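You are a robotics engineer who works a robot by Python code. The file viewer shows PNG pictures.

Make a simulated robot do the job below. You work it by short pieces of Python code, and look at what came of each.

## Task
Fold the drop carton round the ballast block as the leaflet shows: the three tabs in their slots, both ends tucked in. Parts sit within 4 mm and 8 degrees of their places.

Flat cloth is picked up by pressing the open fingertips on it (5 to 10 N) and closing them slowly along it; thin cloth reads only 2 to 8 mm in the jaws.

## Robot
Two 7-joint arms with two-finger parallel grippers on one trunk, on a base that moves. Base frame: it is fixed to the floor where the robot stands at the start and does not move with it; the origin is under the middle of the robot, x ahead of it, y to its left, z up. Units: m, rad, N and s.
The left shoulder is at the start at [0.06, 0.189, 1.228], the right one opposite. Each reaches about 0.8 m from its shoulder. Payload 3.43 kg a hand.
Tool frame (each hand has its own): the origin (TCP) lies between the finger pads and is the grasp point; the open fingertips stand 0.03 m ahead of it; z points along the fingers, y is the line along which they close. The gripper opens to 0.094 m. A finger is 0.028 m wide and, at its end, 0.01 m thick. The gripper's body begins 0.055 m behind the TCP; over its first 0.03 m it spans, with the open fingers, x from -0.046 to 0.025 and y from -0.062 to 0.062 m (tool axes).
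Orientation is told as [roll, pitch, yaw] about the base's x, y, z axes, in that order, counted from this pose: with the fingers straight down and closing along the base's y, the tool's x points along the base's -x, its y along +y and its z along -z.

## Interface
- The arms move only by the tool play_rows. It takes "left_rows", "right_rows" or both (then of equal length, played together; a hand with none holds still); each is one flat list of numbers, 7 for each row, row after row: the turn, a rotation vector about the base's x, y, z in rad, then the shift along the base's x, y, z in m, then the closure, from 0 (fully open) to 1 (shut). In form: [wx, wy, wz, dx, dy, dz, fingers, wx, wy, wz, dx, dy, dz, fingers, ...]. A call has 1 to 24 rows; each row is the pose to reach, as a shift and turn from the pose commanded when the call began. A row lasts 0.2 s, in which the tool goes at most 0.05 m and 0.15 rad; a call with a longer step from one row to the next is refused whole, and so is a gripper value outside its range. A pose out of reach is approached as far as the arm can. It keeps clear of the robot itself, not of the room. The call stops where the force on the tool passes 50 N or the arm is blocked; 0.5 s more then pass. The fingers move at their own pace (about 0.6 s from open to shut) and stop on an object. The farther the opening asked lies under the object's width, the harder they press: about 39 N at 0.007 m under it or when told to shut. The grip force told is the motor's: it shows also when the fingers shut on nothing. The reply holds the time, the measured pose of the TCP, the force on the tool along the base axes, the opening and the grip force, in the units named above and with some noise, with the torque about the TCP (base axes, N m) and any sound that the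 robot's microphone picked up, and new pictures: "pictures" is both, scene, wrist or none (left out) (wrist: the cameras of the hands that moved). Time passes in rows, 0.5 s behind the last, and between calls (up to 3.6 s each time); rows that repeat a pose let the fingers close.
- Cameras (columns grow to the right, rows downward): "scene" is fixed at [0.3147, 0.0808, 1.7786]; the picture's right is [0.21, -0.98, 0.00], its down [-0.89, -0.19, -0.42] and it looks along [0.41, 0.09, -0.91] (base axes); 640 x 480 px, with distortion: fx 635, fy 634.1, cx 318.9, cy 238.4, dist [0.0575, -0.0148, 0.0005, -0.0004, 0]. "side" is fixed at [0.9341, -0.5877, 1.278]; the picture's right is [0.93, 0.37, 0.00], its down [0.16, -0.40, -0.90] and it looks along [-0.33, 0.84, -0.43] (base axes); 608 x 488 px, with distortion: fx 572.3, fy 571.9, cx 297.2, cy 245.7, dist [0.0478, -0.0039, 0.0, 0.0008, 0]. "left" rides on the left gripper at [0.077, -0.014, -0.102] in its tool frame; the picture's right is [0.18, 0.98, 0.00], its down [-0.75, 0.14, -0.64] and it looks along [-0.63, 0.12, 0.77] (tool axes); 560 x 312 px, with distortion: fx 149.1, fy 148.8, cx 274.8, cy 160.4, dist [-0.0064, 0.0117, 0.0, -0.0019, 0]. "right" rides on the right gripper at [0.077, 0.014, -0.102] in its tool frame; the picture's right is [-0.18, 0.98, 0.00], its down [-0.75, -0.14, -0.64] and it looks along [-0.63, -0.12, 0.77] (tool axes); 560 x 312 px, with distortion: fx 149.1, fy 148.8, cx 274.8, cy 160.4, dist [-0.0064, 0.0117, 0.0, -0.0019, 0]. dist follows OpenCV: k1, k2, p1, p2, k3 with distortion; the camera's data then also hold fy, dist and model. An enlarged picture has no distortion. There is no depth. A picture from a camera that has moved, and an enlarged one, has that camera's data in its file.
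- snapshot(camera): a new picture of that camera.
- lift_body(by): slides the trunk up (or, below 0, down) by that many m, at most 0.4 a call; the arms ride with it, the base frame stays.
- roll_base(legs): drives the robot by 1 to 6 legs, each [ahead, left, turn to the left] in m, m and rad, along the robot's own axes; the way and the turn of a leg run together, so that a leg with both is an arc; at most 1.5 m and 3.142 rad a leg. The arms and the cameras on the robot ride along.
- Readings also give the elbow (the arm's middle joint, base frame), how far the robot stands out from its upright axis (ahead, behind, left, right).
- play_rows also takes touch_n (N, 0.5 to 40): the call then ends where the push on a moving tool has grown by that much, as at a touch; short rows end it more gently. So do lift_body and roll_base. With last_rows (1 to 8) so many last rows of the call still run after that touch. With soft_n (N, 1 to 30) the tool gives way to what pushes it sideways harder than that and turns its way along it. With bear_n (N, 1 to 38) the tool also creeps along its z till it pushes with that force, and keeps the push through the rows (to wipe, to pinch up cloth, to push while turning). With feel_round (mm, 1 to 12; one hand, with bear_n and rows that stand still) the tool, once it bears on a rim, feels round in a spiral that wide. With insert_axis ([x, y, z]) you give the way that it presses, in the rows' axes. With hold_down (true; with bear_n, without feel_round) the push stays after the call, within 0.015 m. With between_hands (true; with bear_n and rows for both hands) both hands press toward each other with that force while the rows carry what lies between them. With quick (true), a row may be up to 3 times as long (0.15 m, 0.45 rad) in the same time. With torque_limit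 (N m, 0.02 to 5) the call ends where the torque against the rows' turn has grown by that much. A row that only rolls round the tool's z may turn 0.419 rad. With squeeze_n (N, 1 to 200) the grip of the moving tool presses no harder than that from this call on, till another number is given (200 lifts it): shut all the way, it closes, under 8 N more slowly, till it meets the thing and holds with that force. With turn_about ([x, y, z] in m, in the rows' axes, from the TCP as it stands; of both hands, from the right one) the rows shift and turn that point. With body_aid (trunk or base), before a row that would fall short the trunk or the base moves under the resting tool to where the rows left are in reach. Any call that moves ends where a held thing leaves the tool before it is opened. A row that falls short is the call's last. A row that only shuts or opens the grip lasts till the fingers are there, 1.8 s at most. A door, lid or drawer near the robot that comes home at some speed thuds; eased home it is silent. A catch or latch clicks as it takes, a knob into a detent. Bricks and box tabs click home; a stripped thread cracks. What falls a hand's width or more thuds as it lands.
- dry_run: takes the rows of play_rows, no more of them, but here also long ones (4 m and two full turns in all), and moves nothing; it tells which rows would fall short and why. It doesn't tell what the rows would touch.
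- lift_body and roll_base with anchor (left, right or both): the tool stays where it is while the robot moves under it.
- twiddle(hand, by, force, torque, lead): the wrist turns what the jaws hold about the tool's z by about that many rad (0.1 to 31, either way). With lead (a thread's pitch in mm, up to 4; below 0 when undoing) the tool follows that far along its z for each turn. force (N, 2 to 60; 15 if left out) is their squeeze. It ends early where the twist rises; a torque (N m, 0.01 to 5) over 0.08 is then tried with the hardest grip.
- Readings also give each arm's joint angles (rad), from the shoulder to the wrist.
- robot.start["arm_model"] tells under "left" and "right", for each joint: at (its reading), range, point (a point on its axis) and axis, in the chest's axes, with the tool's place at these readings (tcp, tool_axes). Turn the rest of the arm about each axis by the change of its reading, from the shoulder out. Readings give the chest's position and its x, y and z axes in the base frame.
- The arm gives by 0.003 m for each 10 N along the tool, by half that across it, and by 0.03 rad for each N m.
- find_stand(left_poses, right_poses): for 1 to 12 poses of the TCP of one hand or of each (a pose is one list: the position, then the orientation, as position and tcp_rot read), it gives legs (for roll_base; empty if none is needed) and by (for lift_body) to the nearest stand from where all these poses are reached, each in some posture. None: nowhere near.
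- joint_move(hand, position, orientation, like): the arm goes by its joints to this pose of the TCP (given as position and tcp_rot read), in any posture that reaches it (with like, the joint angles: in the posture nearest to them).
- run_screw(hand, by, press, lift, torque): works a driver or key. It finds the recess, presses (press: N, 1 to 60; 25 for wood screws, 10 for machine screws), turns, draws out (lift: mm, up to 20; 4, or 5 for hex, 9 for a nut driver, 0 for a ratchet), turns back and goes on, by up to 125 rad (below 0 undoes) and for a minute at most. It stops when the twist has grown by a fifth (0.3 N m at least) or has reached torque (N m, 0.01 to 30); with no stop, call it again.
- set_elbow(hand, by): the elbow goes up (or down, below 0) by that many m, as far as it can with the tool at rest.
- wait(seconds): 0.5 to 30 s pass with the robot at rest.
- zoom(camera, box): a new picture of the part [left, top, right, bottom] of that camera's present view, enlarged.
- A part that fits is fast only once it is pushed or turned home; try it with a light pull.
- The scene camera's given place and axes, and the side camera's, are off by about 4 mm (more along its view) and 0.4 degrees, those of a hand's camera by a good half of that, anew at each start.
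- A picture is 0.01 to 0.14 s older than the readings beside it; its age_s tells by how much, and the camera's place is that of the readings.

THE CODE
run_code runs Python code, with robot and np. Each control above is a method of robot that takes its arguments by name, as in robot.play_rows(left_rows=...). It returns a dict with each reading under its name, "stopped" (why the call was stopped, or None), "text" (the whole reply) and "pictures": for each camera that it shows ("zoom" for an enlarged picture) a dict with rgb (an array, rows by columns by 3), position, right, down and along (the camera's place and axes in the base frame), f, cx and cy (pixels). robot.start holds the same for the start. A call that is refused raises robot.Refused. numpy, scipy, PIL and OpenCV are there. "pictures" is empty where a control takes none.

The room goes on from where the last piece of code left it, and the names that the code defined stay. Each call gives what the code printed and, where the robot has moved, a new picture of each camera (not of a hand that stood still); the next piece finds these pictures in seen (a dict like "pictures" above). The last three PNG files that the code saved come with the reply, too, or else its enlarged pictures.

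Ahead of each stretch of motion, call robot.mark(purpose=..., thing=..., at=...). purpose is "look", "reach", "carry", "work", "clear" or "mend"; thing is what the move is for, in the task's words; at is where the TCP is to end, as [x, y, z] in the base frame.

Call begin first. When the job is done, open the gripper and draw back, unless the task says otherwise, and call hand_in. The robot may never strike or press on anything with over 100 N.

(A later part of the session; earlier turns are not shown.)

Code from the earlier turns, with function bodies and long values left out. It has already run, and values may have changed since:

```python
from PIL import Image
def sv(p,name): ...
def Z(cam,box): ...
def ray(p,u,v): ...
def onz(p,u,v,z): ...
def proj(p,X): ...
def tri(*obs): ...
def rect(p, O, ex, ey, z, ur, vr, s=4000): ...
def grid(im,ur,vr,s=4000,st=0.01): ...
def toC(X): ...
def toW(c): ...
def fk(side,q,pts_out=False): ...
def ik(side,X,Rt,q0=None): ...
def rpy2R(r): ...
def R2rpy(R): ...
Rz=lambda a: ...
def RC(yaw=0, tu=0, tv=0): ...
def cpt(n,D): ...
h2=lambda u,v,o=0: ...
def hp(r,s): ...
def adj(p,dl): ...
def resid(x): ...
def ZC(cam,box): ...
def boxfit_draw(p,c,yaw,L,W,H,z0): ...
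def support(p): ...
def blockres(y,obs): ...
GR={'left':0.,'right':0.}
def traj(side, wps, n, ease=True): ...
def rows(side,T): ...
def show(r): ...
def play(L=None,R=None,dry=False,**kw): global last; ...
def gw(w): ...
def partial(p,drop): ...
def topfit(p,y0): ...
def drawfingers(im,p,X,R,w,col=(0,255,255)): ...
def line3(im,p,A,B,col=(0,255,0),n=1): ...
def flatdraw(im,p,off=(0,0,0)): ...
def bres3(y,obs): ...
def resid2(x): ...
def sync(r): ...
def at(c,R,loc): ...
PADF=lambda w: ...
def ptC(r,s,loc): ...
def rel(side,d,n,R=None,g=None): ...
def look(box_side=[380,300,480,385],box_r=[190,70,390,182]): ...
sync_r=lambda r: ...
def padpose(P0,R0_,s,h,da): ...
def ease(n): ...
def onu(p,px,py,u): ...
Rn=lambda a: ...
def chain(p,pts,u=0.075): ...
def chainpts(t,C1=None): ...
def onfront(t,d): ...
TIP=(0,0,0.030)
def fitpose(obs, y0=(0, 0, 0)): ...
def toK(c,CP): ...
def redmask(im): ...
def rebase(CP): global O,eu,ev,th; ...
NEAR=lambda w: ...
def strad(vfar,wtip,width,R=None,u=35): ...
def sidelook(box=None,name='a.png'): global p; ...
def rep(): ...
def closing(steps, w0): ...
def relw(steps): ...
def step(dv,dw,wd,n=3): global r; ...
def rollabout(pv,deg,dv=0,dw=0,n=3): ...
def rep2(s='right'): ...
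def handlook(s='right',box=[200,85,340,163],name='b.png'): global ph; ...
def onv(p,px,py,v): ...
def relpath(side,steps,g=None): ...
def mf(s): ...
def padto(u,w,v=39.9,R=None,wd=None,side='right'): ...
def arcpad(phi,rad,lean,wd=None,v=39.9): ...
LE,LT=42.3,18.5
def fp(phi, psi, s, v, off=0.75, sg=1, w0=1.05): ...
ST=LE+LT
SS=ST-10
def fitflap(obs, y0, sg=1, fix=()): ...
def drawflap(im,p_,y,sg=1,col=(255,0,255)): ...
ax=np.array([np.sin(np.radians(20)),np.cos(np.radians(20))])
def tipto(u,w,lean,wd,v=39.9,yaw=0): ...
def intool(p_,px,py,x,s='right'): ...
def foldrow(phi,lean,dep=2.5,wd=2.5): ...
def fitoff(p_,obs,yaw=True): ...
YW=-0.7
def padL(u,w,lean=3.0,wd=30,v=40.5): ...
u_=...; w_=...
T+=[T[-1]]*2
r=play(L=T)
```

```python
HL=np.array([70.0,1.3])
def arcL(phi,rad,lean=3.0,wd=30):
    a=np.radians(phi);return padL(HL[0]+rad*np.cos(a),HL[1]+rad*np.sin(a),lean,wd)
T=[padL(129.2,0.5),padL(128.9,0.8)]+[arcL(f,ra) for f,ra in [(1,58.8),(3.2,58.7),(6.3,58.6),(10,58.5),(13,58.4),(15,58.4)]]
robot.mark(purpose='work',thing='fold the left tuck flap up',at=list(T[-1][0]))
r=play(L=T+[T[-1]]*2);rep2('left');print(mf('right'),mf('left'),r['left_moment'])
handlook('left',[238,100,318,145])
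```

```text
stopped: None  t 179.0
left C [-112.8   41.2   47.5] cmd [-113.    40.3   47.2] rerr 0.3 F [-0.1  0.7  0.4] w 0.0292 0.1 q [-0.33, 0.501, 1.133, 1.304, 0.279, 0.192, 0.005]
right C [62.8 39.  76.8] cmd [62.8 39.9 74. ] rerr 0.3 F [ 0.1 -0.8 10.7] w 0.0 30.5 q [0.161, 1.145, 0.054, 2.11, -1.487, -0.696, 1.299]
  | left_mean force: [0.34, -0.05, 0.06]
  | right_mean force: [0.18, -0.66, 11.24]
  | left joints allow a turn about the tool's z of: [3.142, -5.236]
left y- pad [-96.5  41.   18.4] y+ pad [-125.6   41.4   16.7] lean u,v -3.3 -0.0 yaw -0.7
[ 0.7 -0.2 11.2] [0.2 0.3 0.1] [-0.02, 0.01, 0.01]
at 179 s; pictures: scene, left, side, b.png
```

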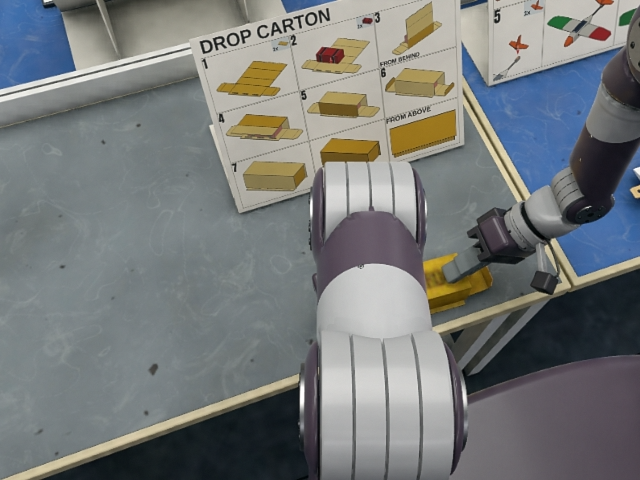

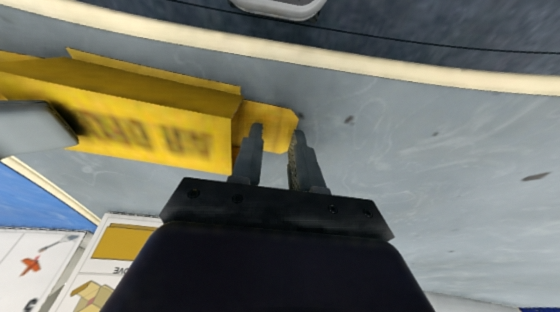

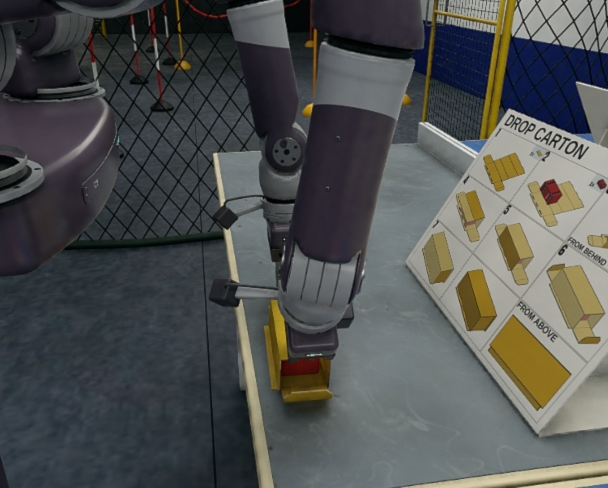

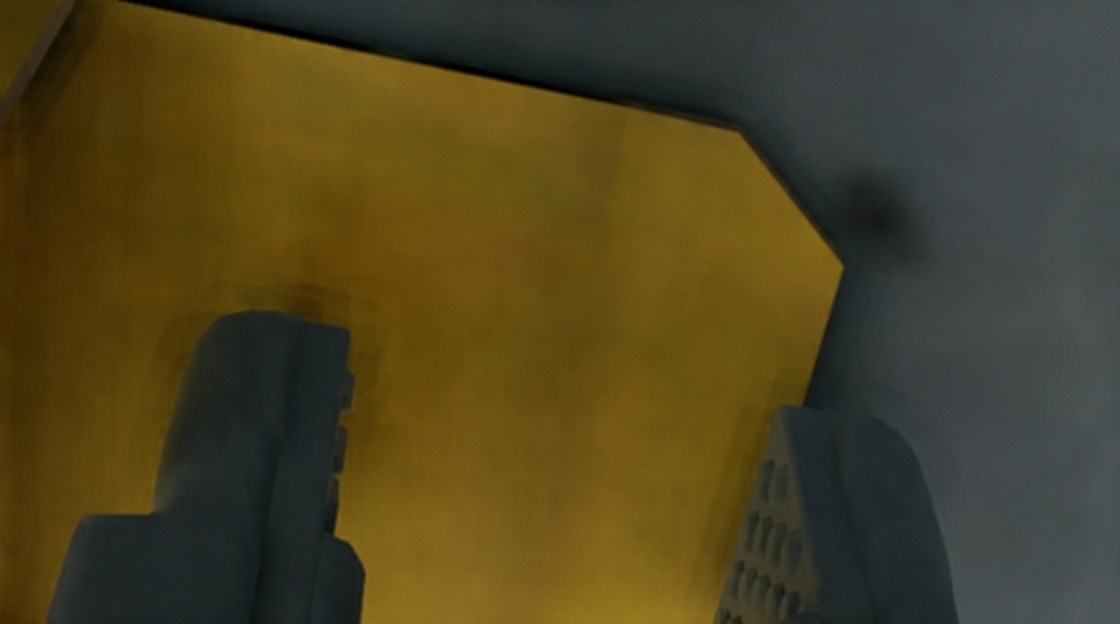

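```python
ph3=handlook('right',[290,55,360,94],'b.png')
pl=handlook('left',[170,70,380,187],'a.png')
```

```text
at 179 s; pictures: b.png, a.png
```

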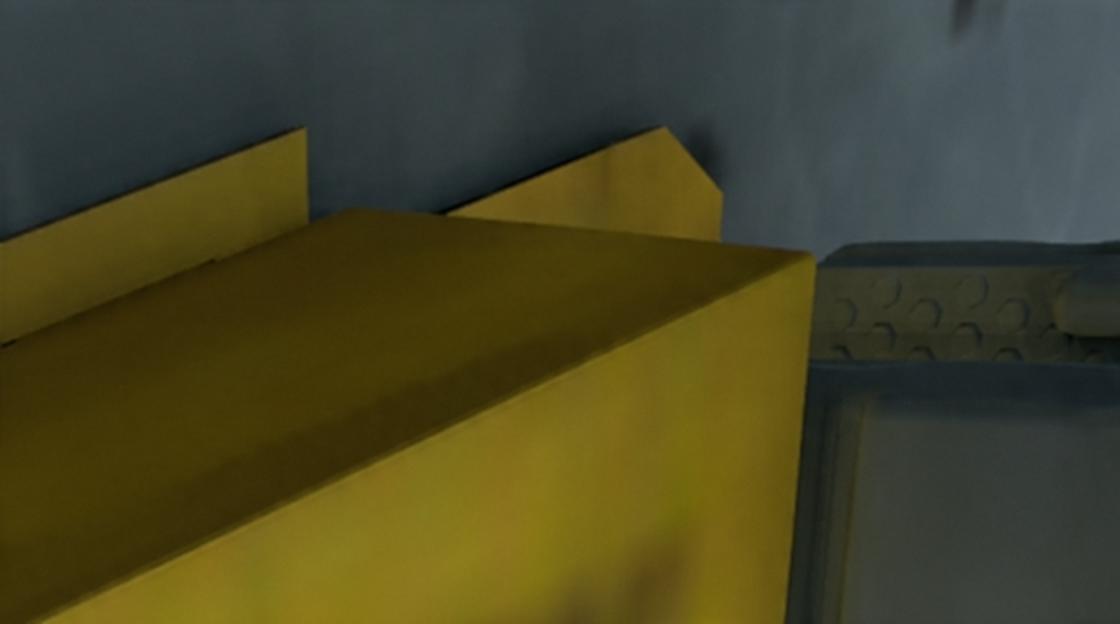

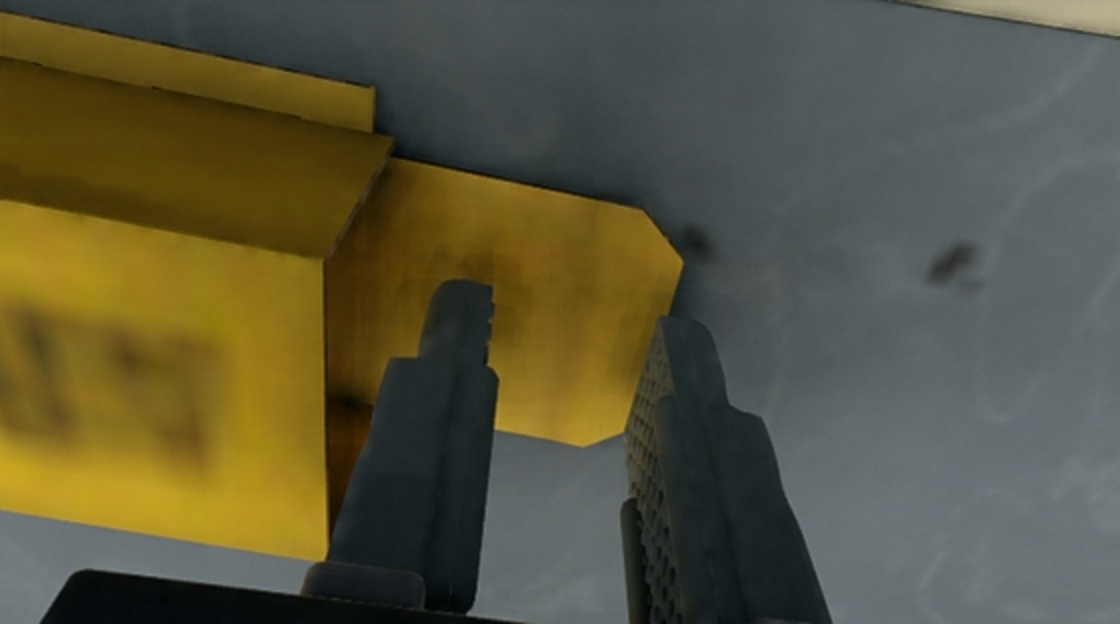

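```python
T=[padL(130,13,3.3),padL(133.3,8,3.7),padL(134.3,3.5,4),padL(133.6,1.4,4),padL(132.2,0.85,4),padL(130.6,0.75,4),padL(129.4,0.7,4)];T+=[T[-1]]*2
robot.mark(purpose='mend',thing='left tuck flap',at=list(T[-1][0]))
r=play(L=T);rep2('left');print(mf('right'),mf('left'),r['left_moment'])
ph3=handlook('right',[290,55,360,94],'a.png')
handlook('left',[268,114,316,141])
```

```text
stopped: None  t 180.9
left C [-120.2   39.9   32.2] cmd [-116.5   40.3   31.7] rerr 0.2 F [-3.2  0.7  1.8] w 0.0297 1.3 q [-0.307, 0.525, 1.19, 1.229, 0.368, 0.188, -0.105]
right C [62.8 39.  76.8] cmd [62.8 39.9 74. ] rerr 0.2 F [ 0.9  0.4 10.3] w 0.0 30.0 q [0.161, 1.145, 0.054, 2.11, -1.487, -0.695, 1.299]
  | left_mean force: [-1.47, 2.69, 1.82]
  | right_mean force: [0.78, -1.74, 10.45]
  | left joints allow a turn about the tool's z of: [2.967, -5.236]
left y- pad [-103.2   39.8    3.3] y+ pad [-132.9   40.1    1.2] lean u,v -4.0 -0.2 yaw -0.7
[ 1.9 -0.2 10.4] [-3.1  0.   1.8] [0.11, 0.07, 0.0]
at 181 s; pictures: scene, left, side, a.png, b.png
```

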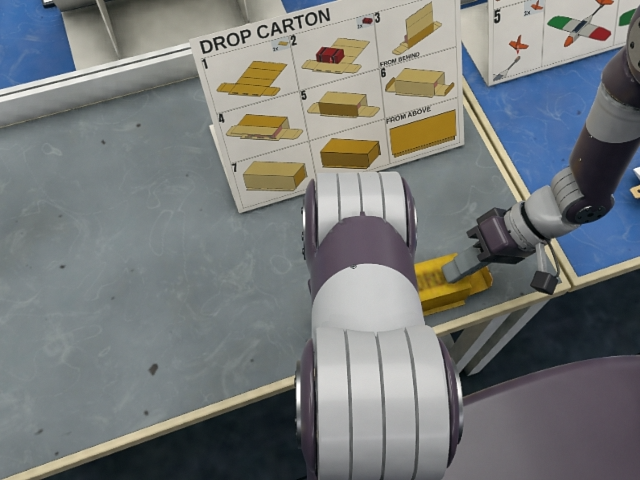

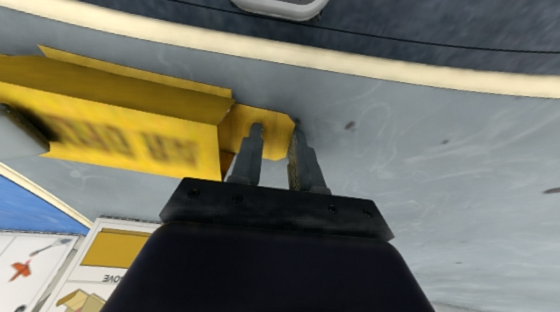

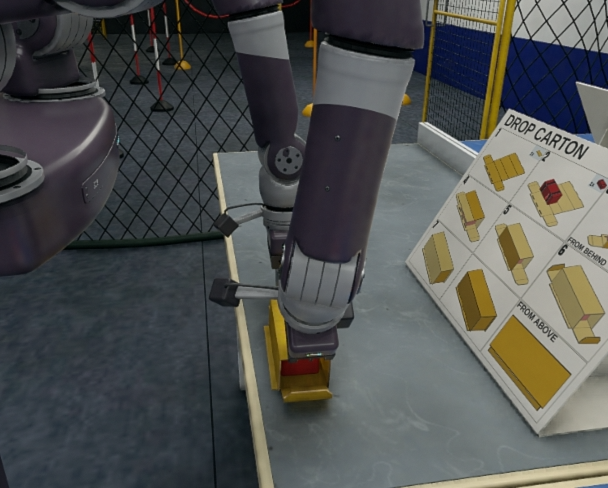

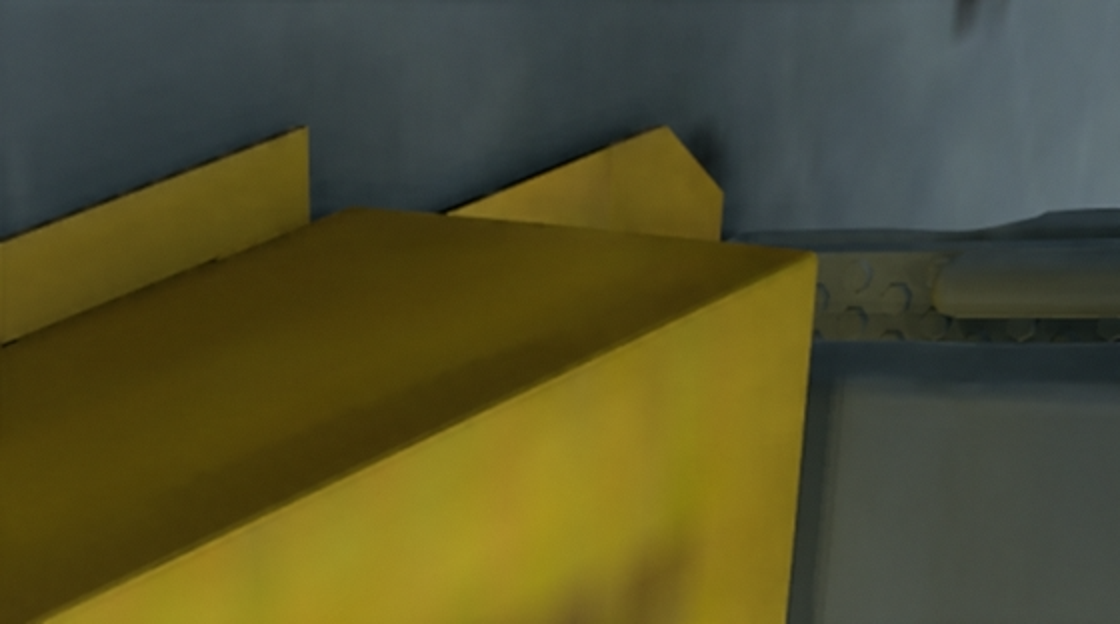

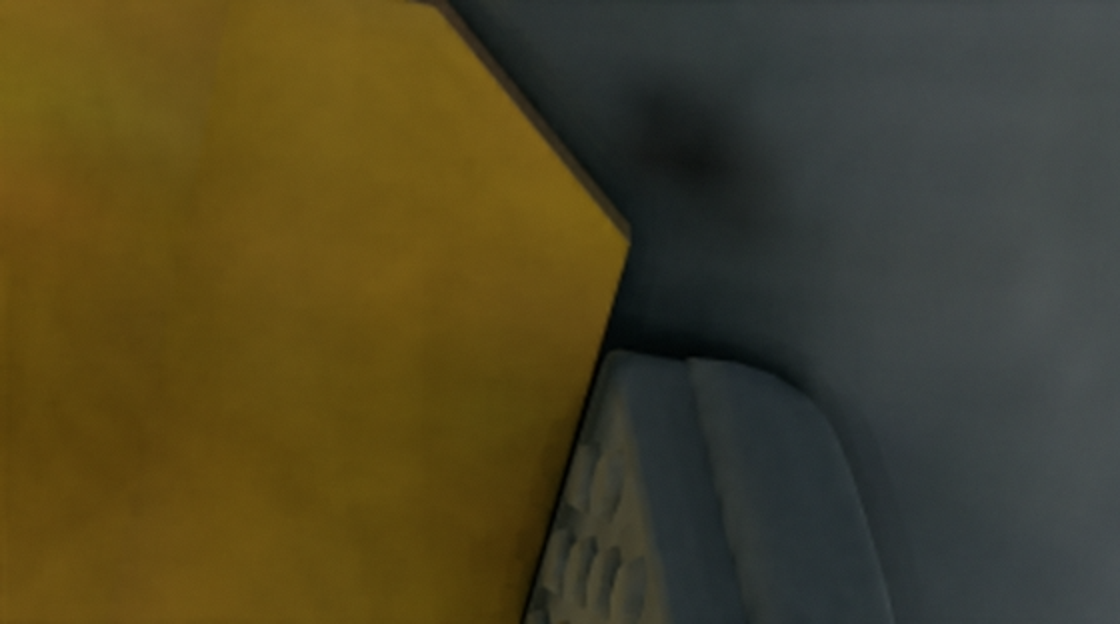

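```python
T=[padL(128.6,0.85,4),padL(127.9,0.9,4)];T+=[T[-1]]*2
r=play(L=T);rep2('left');print(mf('right'),mf('left'),r['left_moment'])
handlook('left',[268,114,316,141])
```

```text
stopped: None  t 181.8
left C [-119.9   40.5   34. ] cmd [-115.    40.3   31.9] rerr 0.2 F [-8.4  1.5  0.4] w 0.0303 4.1 q [-0.314, 0.531, 1.18, 1.237, 0.356, 0.183, -0.086]
right C [62.8 39.  76.9] cmd [62.8 39.9 74. ] rerr 0.2 F [ 2.4 -0.8 10.2] w 0.0 30.3 q [0.162, 1.143, 0.054, 2.112, -1.489, -0.693, 1.299]
  | left_mean force: [-2.81, 8.66, 0.52]
  | right_mean force: [0.69, -3.77, 10.23]
  | left joints allow a turn about the tool's z of: [2.967, -5.236]
left y- pad [-102.8   40.4    5.1] y+ pad [-133.    40.8    3.1] lean u,v -3.8 -0.1 yaw -0.7
[ 3.6 -1.2 10.2] [-8.9  1.7  0.5] [0.21, 0.1, 0.03]
at 182 s; pictures: scene, side, b.png
```

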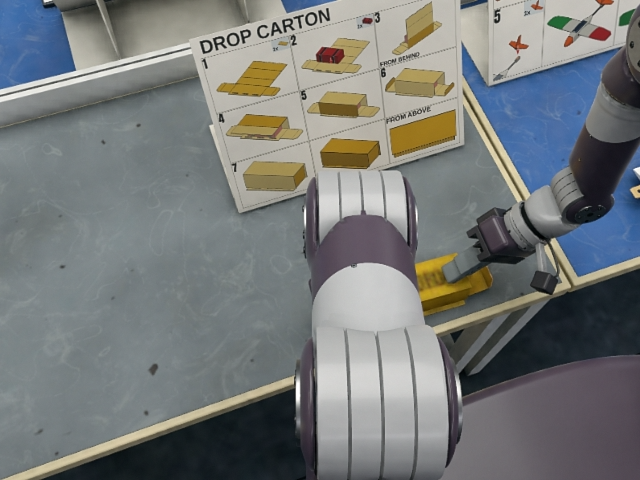

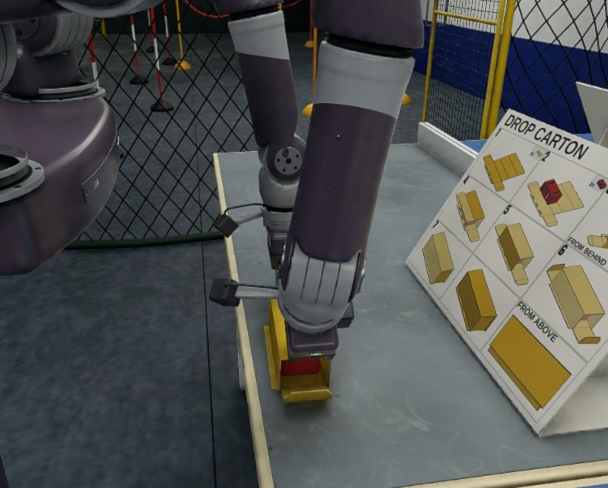

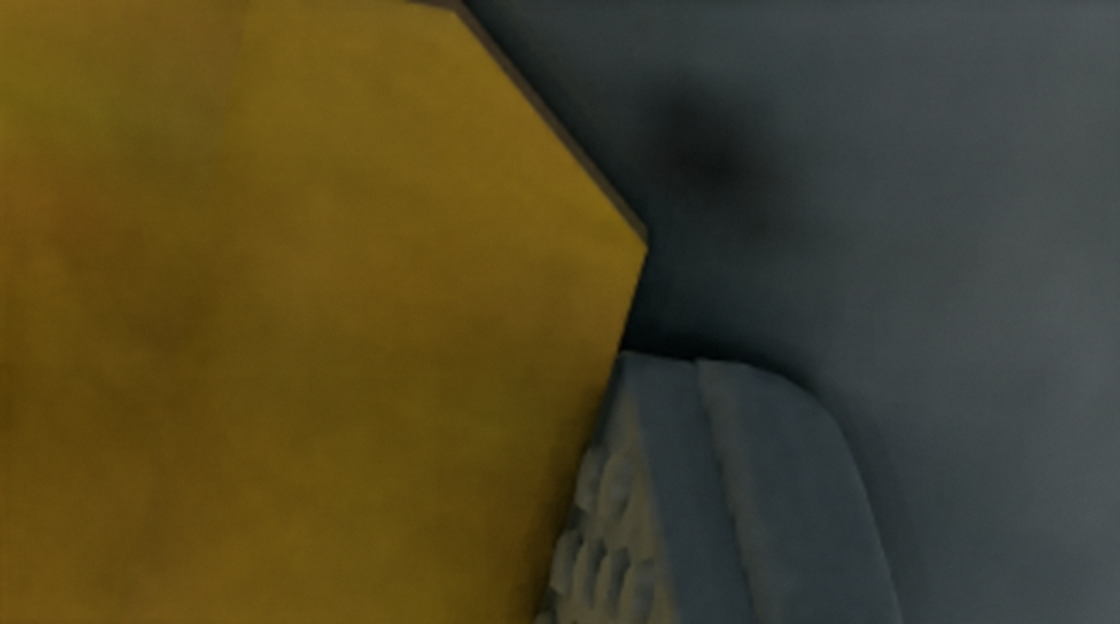

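```python
HL=np.array([69.5,1.3])
T=[arcL(f,ra,4) for f,ra in [(1,58.4),(3.2,58.4),(6.3,58.4),(10,58.4),(13,58.4),(15,58.4)]]
robot.mark(purpose='work',thing='fold the left tuck flap up',at=list(T[-1][0]))
r=play(L=T+[T[-1]]*2);rep2('left');print(mf('right'),mf('left'),r['left_moment'])
handlook('left',[238,100,318,145])
```

```text
stopped: None  t 183.5
left C [-116.8   39.9   48.9] cmd [-113.    40.3   47.4] rerr 0.2 F [-7.3  1.1  1.8] w 0.0301 2.6 q [-0.319, 0.48, 1.162, 1.29, 0.333, 0.197, -0.058]
right C [63.  39.  76.9] cmd [62.8 39.9 74. ] rerr 0.3 F [ 3.8 -0.5 10.3] w 0.0 30.6 q [0.162, 1.143, 0.054, 2.112, -1.489, -0.693, 1.299]
  | left_mean force: [-1.72, 6.45, 1.4]
  | right_mean force: [1.87, -2.88, 10.73]
  | left joints allow a turn about the tool's z of: [3.142, -5.061]
left y- pad [-99.8  39.7  20. ] y+ pad [-129.8   40.1   18. ] lean u,v -3.8 -0.1 yaw -0.7
[ 3.4  0.3 10.7] [-6.5  1.6  1.4] [0.24, 0.02, 0.03]
at 184 s; pictures: scene, left, side, b.png
```

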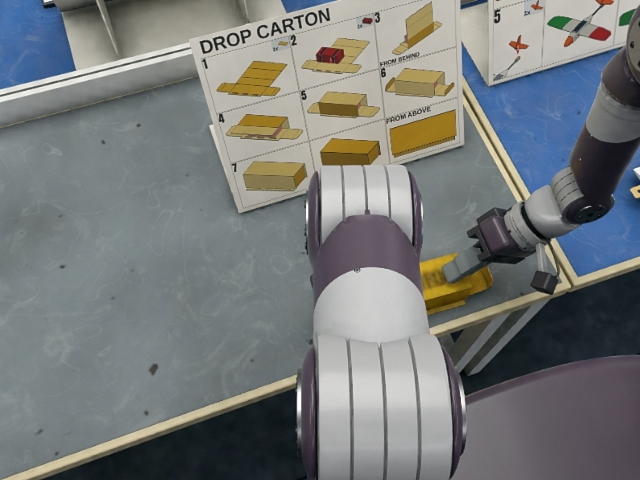

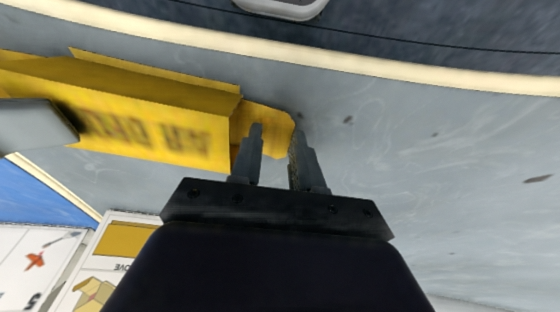

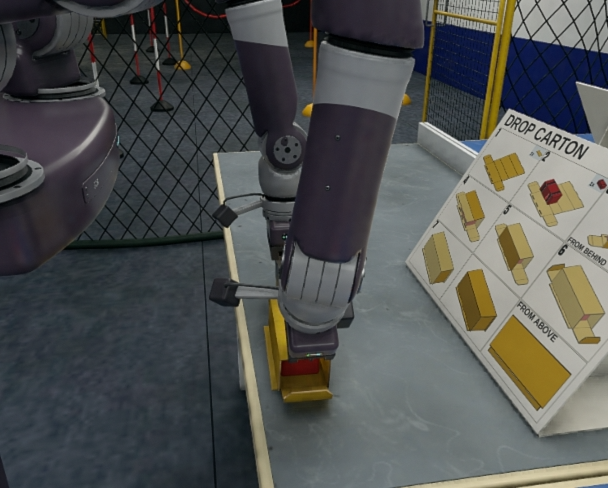

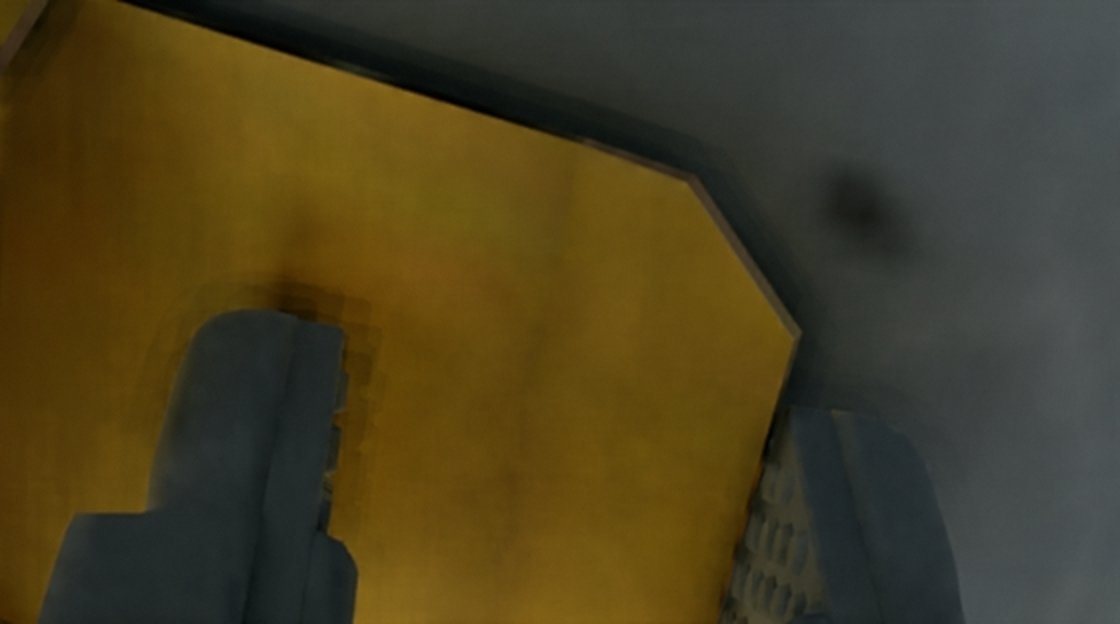

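```python
T=[arcL(f,ra,l) for f,ra,l in [(18,58.3,4),(22,58.2,4),(26.5,58.1,4.5),(31,58.0,7),(35.5,57.8,10.5),(40,57.5,14),(44,57.2,17),(47,56.8,19.5),(48,56.6,20)]]
play(L=T,dry=True)
robot.mark(purpose='work',thing='fold the left tuck flap up',at=list(T[-1][0]))
r=play(L=T+[T[-1]]*2);rep2('left');print(mf('right'),mf('left'),r['left_moment'])
ph3=handlook('right',[290,50,370,95],'a.png')
handlook('left',[195,80,335,158])
```

```text
every row is in reach
stopped: None  t 185.8
left C [-106.7   41.4   76.4] cmd [-103.5   40.3   76.7] rerr 0.3 F [-1.   0.8 -1.3] w 0.0295 0.9 q [-0.175, 0.236, 1.504, 1.054, 0.885, 0.457, -0.703]
right C [63.1 39.  76.8] cmd [62.8 39.9 74. ] rerr 0.2 F [ 2.8  0.9 10.6] w 0.0 30.4 q [0.162, 1.152, 0.056, 2.105, -1.485, -0.695, 1.295]
  | left_mean force: [-0.13, 0.44, -0.29]
  | right_mean force: [1.11, -2.07, 10.74]
  | left joints allow a turn about the tool's z of: [2.443, -4.712]
left y- pad [-82.5  41.   53.3] y+ pad [-110.2   41.5   43.2] lean u,v -20.1 0.2 yaw -0.8
[ 2.3 -0.  10.7] [-0.4  0.1 -0.3] [0.01, 0.03, 0.02]
at 186 s; pictures: scene, left, side, a.png, b.png
```

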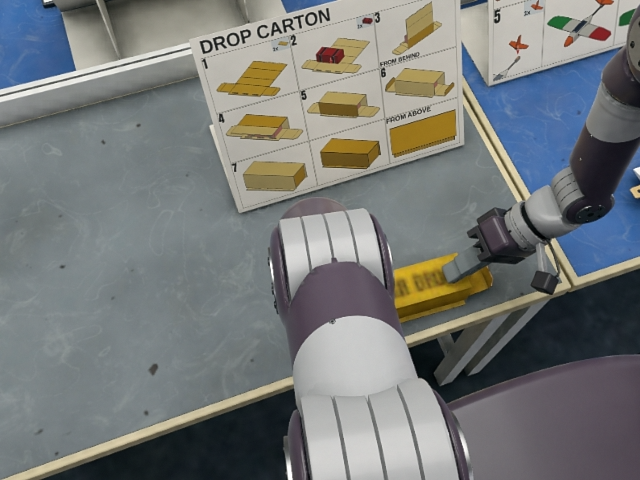

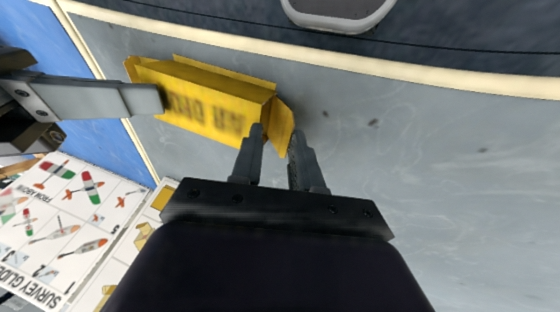

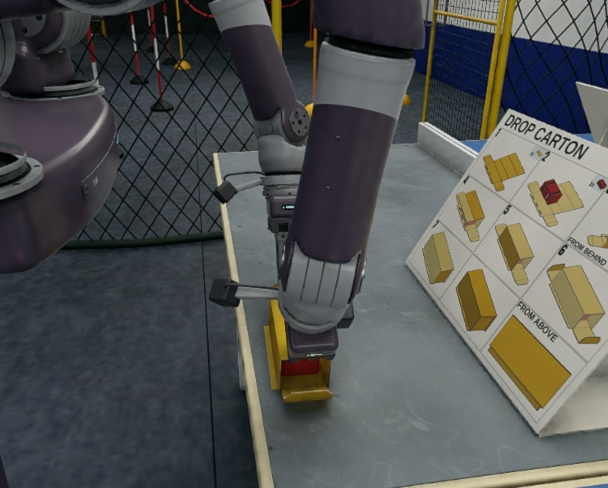

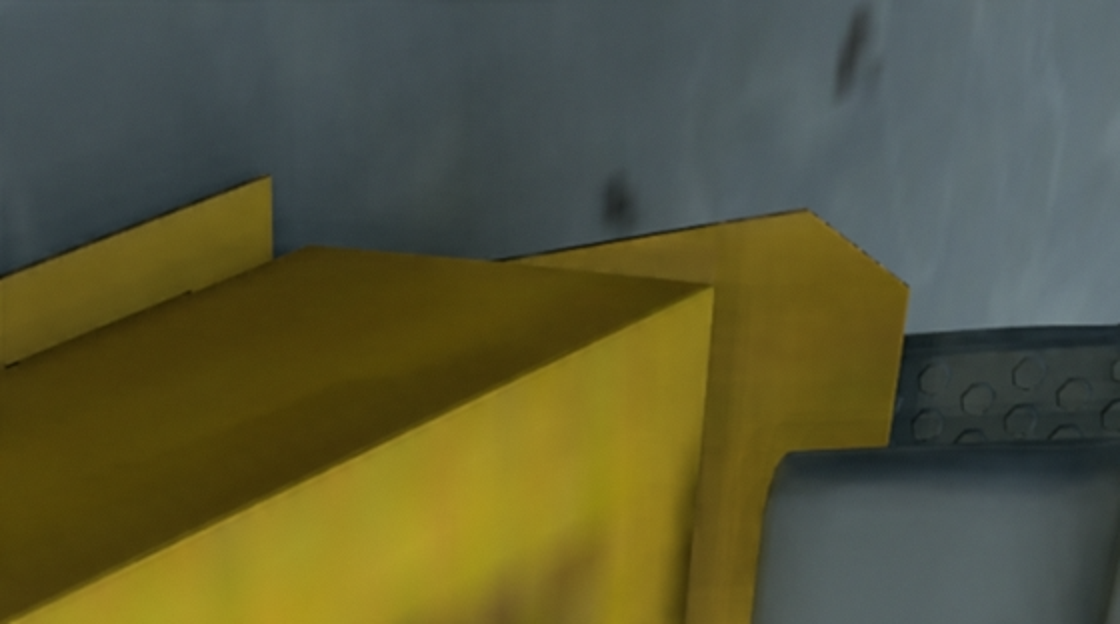

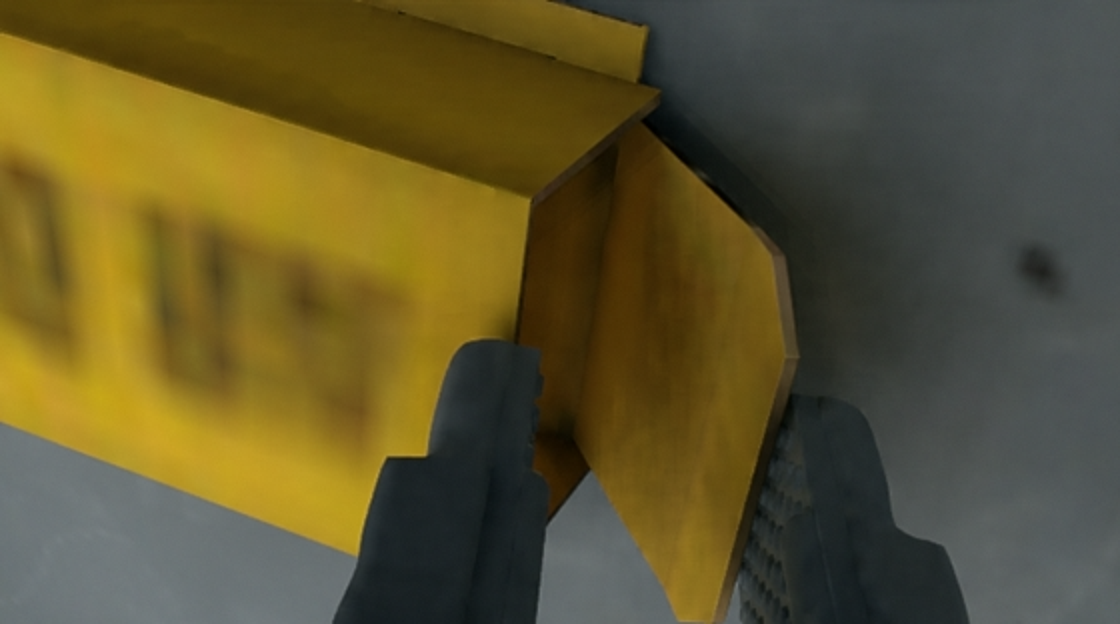

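```python
rebase_note=None
obs=[(ph,(ST,19,.75),h2(784,357)),(ph,(SS,10.7,.75),h2(773,259)),(ph,('b',-70.7,0,1.8),h2(648,27)),(ph,('b',-70.7,67.3,1.8),h2(576,441)),(ph,('b',-75,7.3,3.0),h2(660,92)),(ph,(LE,10.7,.75),h2(750,226)),
 (ph3,(ST,19,.75),h2(908,289)),(ph3,(SS,10.7,.75),h2(806,210))]
y=fitflap(obs[:6],[50,3,0,0,0],sg=-1)
print('crease',(fp(y[0],y[1],LE,39,0,-1)+y[2:5]).round(1),'tip outer',(fp(y[0],y[1],ST,39,-.75,-1)+y[2:5]).round(1))
y2=fitflap(obs,[50,3,0,0,0],sg=-1)
print('tip in tool',intool(ph,*h2(797,358),41.4-19-y[3],'left'),'pad corner',intool(ph,*h2(793,395),13.5,'left'))
im=drawflap(ph['rgb'].copy(),ph,y,-1);drawfingers(im,ph,*hp(r,'left'),r['left_width']);Image.fromarray(im).resize((1120,624),Image.BICUBIC).save('b.png')
```

```text
phi psi du dv dw [49.   6.3 -0.1  2.1  1.3] res [ 0.1  0.6 -0.  -3.3 -1.5  1.3  1.   2.4  0.6  1.2  0.  -1.1]
crease [-98.6  41.1  34.3] tip outer [-109.7   41.1   49.1]
phi psi du dv dw [48.8  6.2  0.2  2.4  0.4] res [ 0.5 -0.1  0.1 -3.7 -1.6  1.6  1.1  1.7  0.5  1.2  0.1 -1.4  0.1  1.1
  0.6  0.3]
tip in tool [20.3 12.1 25. ] pad corner [13.5 13.9 29.3]
at 186 s; pictures: b.png
```

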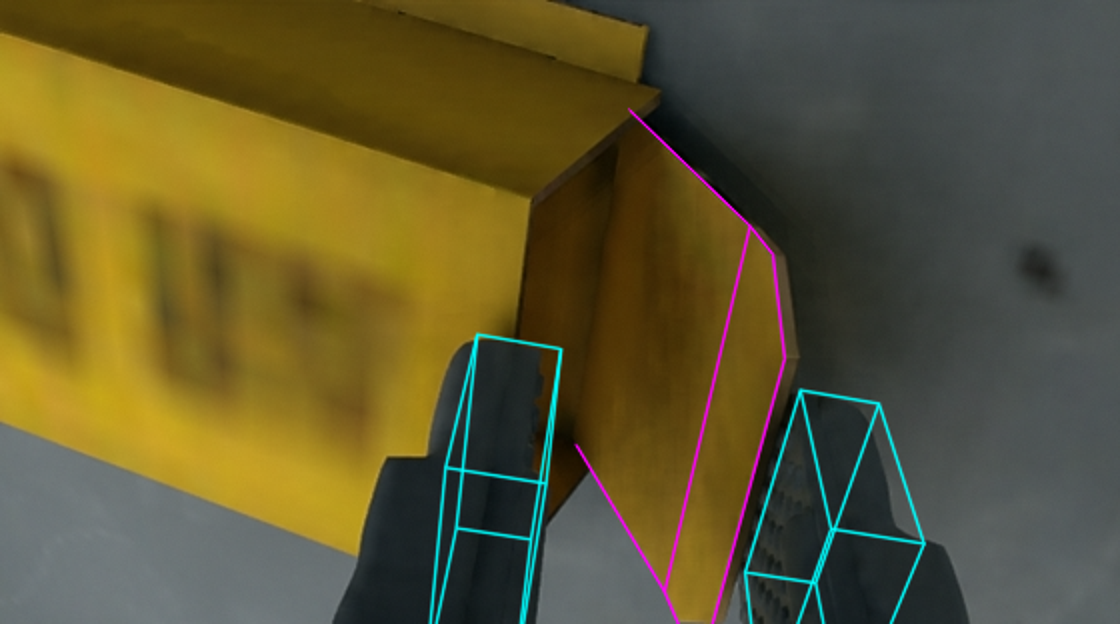

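```python
def tipL(u,w,lean,wd,v=40.5):
    R=RC(YW,-lean);return (at(np.array([-u,v,w])/1000,R,TIP),R,min(1.0,gw(wd/1000)))
P0=HL+56.6*np.array([np.cos(np.radians(48)),np.sin(np.radians(48))])
T=[];gprev=GR['left']
for sl,wd in [(2.5,25),(5,19),(8,13),(10.5,9)]:
    P=P0-sl*ax;X,R,g=padL(P[0],P[1],20,wd);T.append((X,R,gprev));gprev=g
T.append((T[-1][0],R,gprev))
fin=tipL(98.7,35.6,20,2.8)
T.append(((T[-1][0]+fin[0])/2,R,gw(0.0059)));T.append(fin);T+=[fin]
robot.mark(purpose='work',thing='fold the left tuck flap up',at=list(T[-1][0]))
r=play(L=T+[T[-1]]);rep2('left');print(mf('right'),mf('left'),r['left_moment'])
handlook('left',[212,92,318,151])
```

```text
stopped: None  t 188.8
left C [-110.    41.4   64.3] cmd [-109.    40.5   63.8] rerr 0.4 F [ 0.4  0.3 -0.2] w 0.0023 1.5 q [-0.157, 0.278, 1.487, 1.063, 0.949, 0.436, -0.784]
right C [62.9 39.  76.8] cmd [62.8 39.9 74. ] rerr 0.4 F [ 0.7 -0.2 11.5] w 0.0 30.1 q [0.161, 1.131, 0.079, 2.098, -1.491, -0.696, 1.302]
  | left_mean force: [0.74, 0.35, -0.69]
  | right_mean force: [0.69, -1.47, 10.54]
  | left joints allow a turn about the tool's z of: [2.269, -4.712]
left y- pad [-98.5  41.5  36.6] y+ pad [-100.7   41.5   35.8] lean u,v -20.3 -0.3 yaw -0.6
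[ 1.6 -0.1 10.5] [ 0.   0.8 -0.7] [-0.01, -0.01, 0.07]
at 189 s; pictures: scene, left, side, b.png
```

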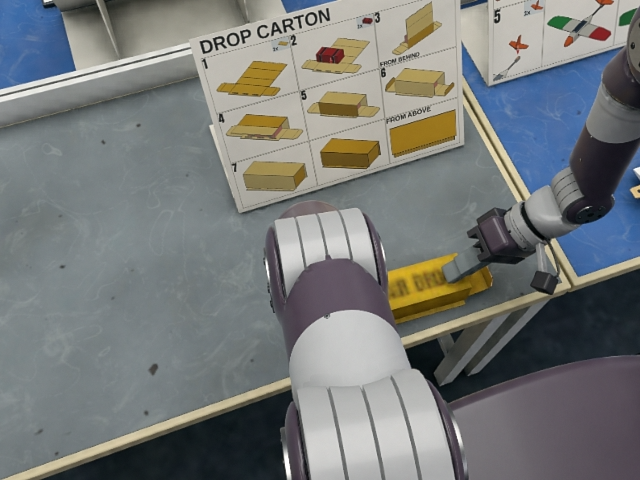

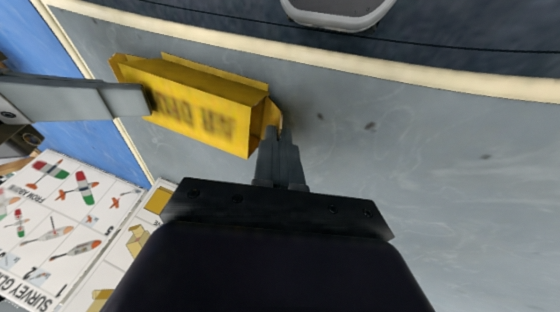

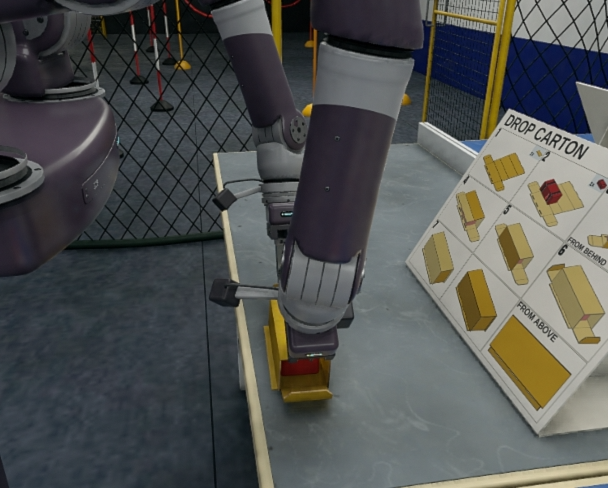

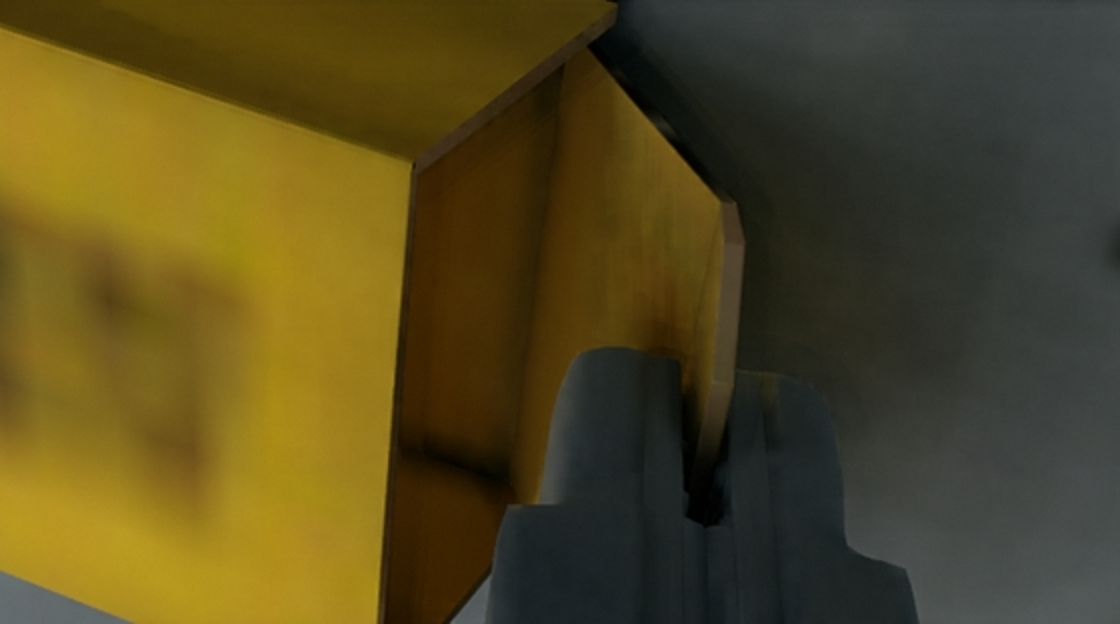

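```python
HCL=np.array([70.2,1.3])
def foldL(phi,lean,dep=2.5,wd=2.8):
    a=np.radians(phi);t=np.radians(lean);P=HCL+LE*np.array([np.cos(a),np.sin(a)])+dep*np.array([np.sin(t),np.cos(t)]);return tipL(P[0],P[1],lean,wd)
k=ease(12);T=[foldL(49-45*min(1,x*1.08),20-39.5*x) for x in k]
play(L=T,dry=True)
robot.mark(purpose='work',thing='fold the left tuck flap up',at=list(T[-1][0]))
r=play(L=T+[T[-1]]*2);rep2('left');print(mf('right'),mf('left'),r['left_moment'])
handlook('left',[212,92,318,151])
```

```text
every row is in reach
stopped: None  t 191.8
left C [-103.8   39.8   35.5] cmd [-101.5   40.5   34.9] rerr 0.2 F [-4.6  0.4  1.4] w 0.0018 0.2 q [-0.576, 0.754, 0.887, 1.276, -0.653, 0.494, 1.147]
right C [62.5 38.6 77.1] cmd [62.8 39.9 74. ] rerr 0.4 F [ 1.  1. 11.] w 0.0 30.5 q [0.161, 1.131, 0.079, 2.098, -1.489, -0.696, 1.302]
  | left_mean force: [-1.47, 3.38, 2.63]
  | right_mean force: [0.35, -0.16, 10.77]
  | left joints allow a turn about the tool's z of: [4.363, -2.094]
left y- pad [-113.    39.8    6.9] y+ pad [-114.7   39.8    7.5] lean u,v 19.5 -0.1 yaw -0.6
[ 0.3  0.2 10.8] [-3.7  0.3  2.6] [0.08, -0.01, 0.06]
at 192 s; pictures: scene, left, side, b.png
```

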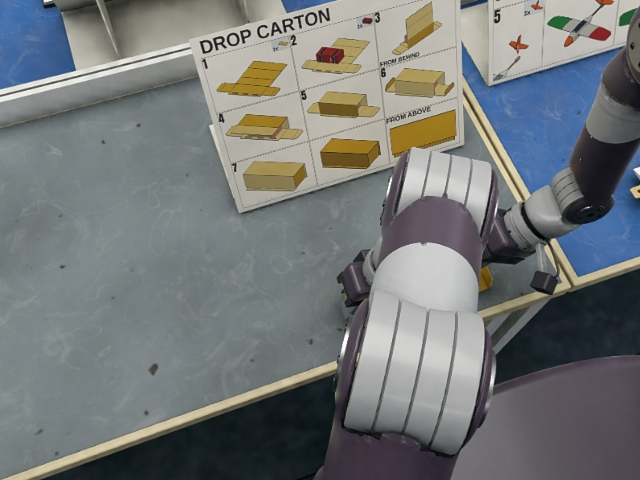

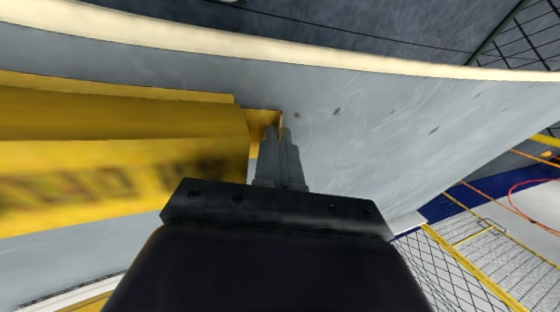

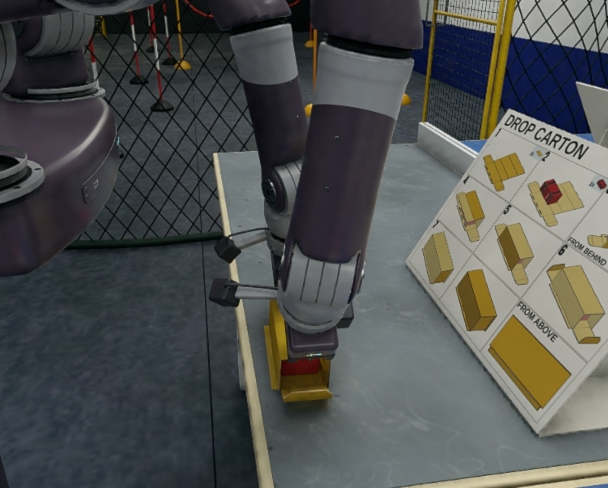

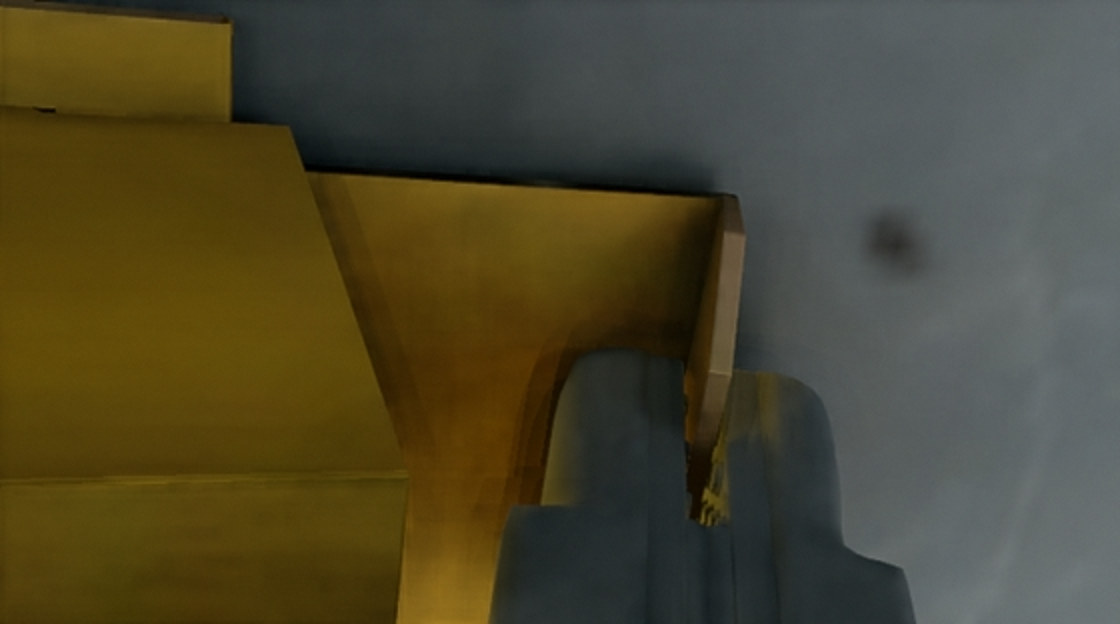

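```python
for s in('left','right'):
    m=robot.start['arm_model'][s]
    print(s,[np.round(j['range'],2).tolist() for j in (m['joints'] if 'joints' in m else [v for k,v in m.items() if isinstance(v,dict)])] if not isinstance(m,list) else m)
def d2(a): a=np.radians(a);return np.array([np.cos(a),np.sin(a)])
def vtip(phi,psi,lean,s2,wd):
    # TIP (x out, y up, from the hinge) for the upper finger rolling on the tuck's outer face; s2: where its pad edge ends up
    P=LE*d2(phi);t=phi+psi;n=d2(t-90);a=d2(90-lean);l=d2(180-lean)
    if t>=180-lean: A=P+s2*d2(t)+0.75*n
    else:
        s=s2+6+4*np.radians(180-lean-t);C=P+s*d2(t)+4.75*n;A=C-4*a-6*l
    return A-wd/2*l
for lean in (50,55,60,65):
    Ts=[]
    for ph_,ps_ in [(20,50),(40,68),(50,90),(62,104)]:
        P=HCL+vtip(ph_,ps_,lean,8,10);Ts.append(tipL(P[0],P[1],lean,10))
    Ts=[tipL(125,42,15,10)]+Ts+[tipL(66,44,lean,24)]
    print(lean,[np.round(toC(t[0]+t[1]@np.array(TIP))*1000,1).tolist() for t in Ts]);play(L=Ts,dry=True)
```

```text
left []
right []
50 [[-125.0, 40.5, 42.0], [-124.6, 40.5, 20.2], [-106.3, 40.5, 33.7], [-95.0, 40.5, 35.6], [-85.7, 40.5, 37.5], [-66.0, 40.5, 44.0]]
every row is in reach
55 [[-125.0, 40.5, 42.0], [-123.5, 40.5, 19.6], [-105.5, 40.5, 33.1], [-94.6, 40.5, 35.3], [-85.3, 40.5, 37.2], [-66.0, 40.5, 44.0]]
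every row is in reach
60 [[-125.0, 40.5, 42.0], [-122.4, 40.5, 19.1], [-104.6, 40.5, 32.5], [-94.2, 40.5, 35.1], [-85.0, 40.5, 37.0], [-66.0, 40.5, 44.0]]
every row is in reach
65 [[-125.0, 40.5, 42.0], [-121.3, 40.5, 18.6], [-103.7, 40.5, 32.1], [-93.9, 40.5, 34.9], [-84.6, 40.5, 36.8], [-66.0, 40.5, 44.0]]
every row is in reach
at 192 s; pictures: scene, side
```

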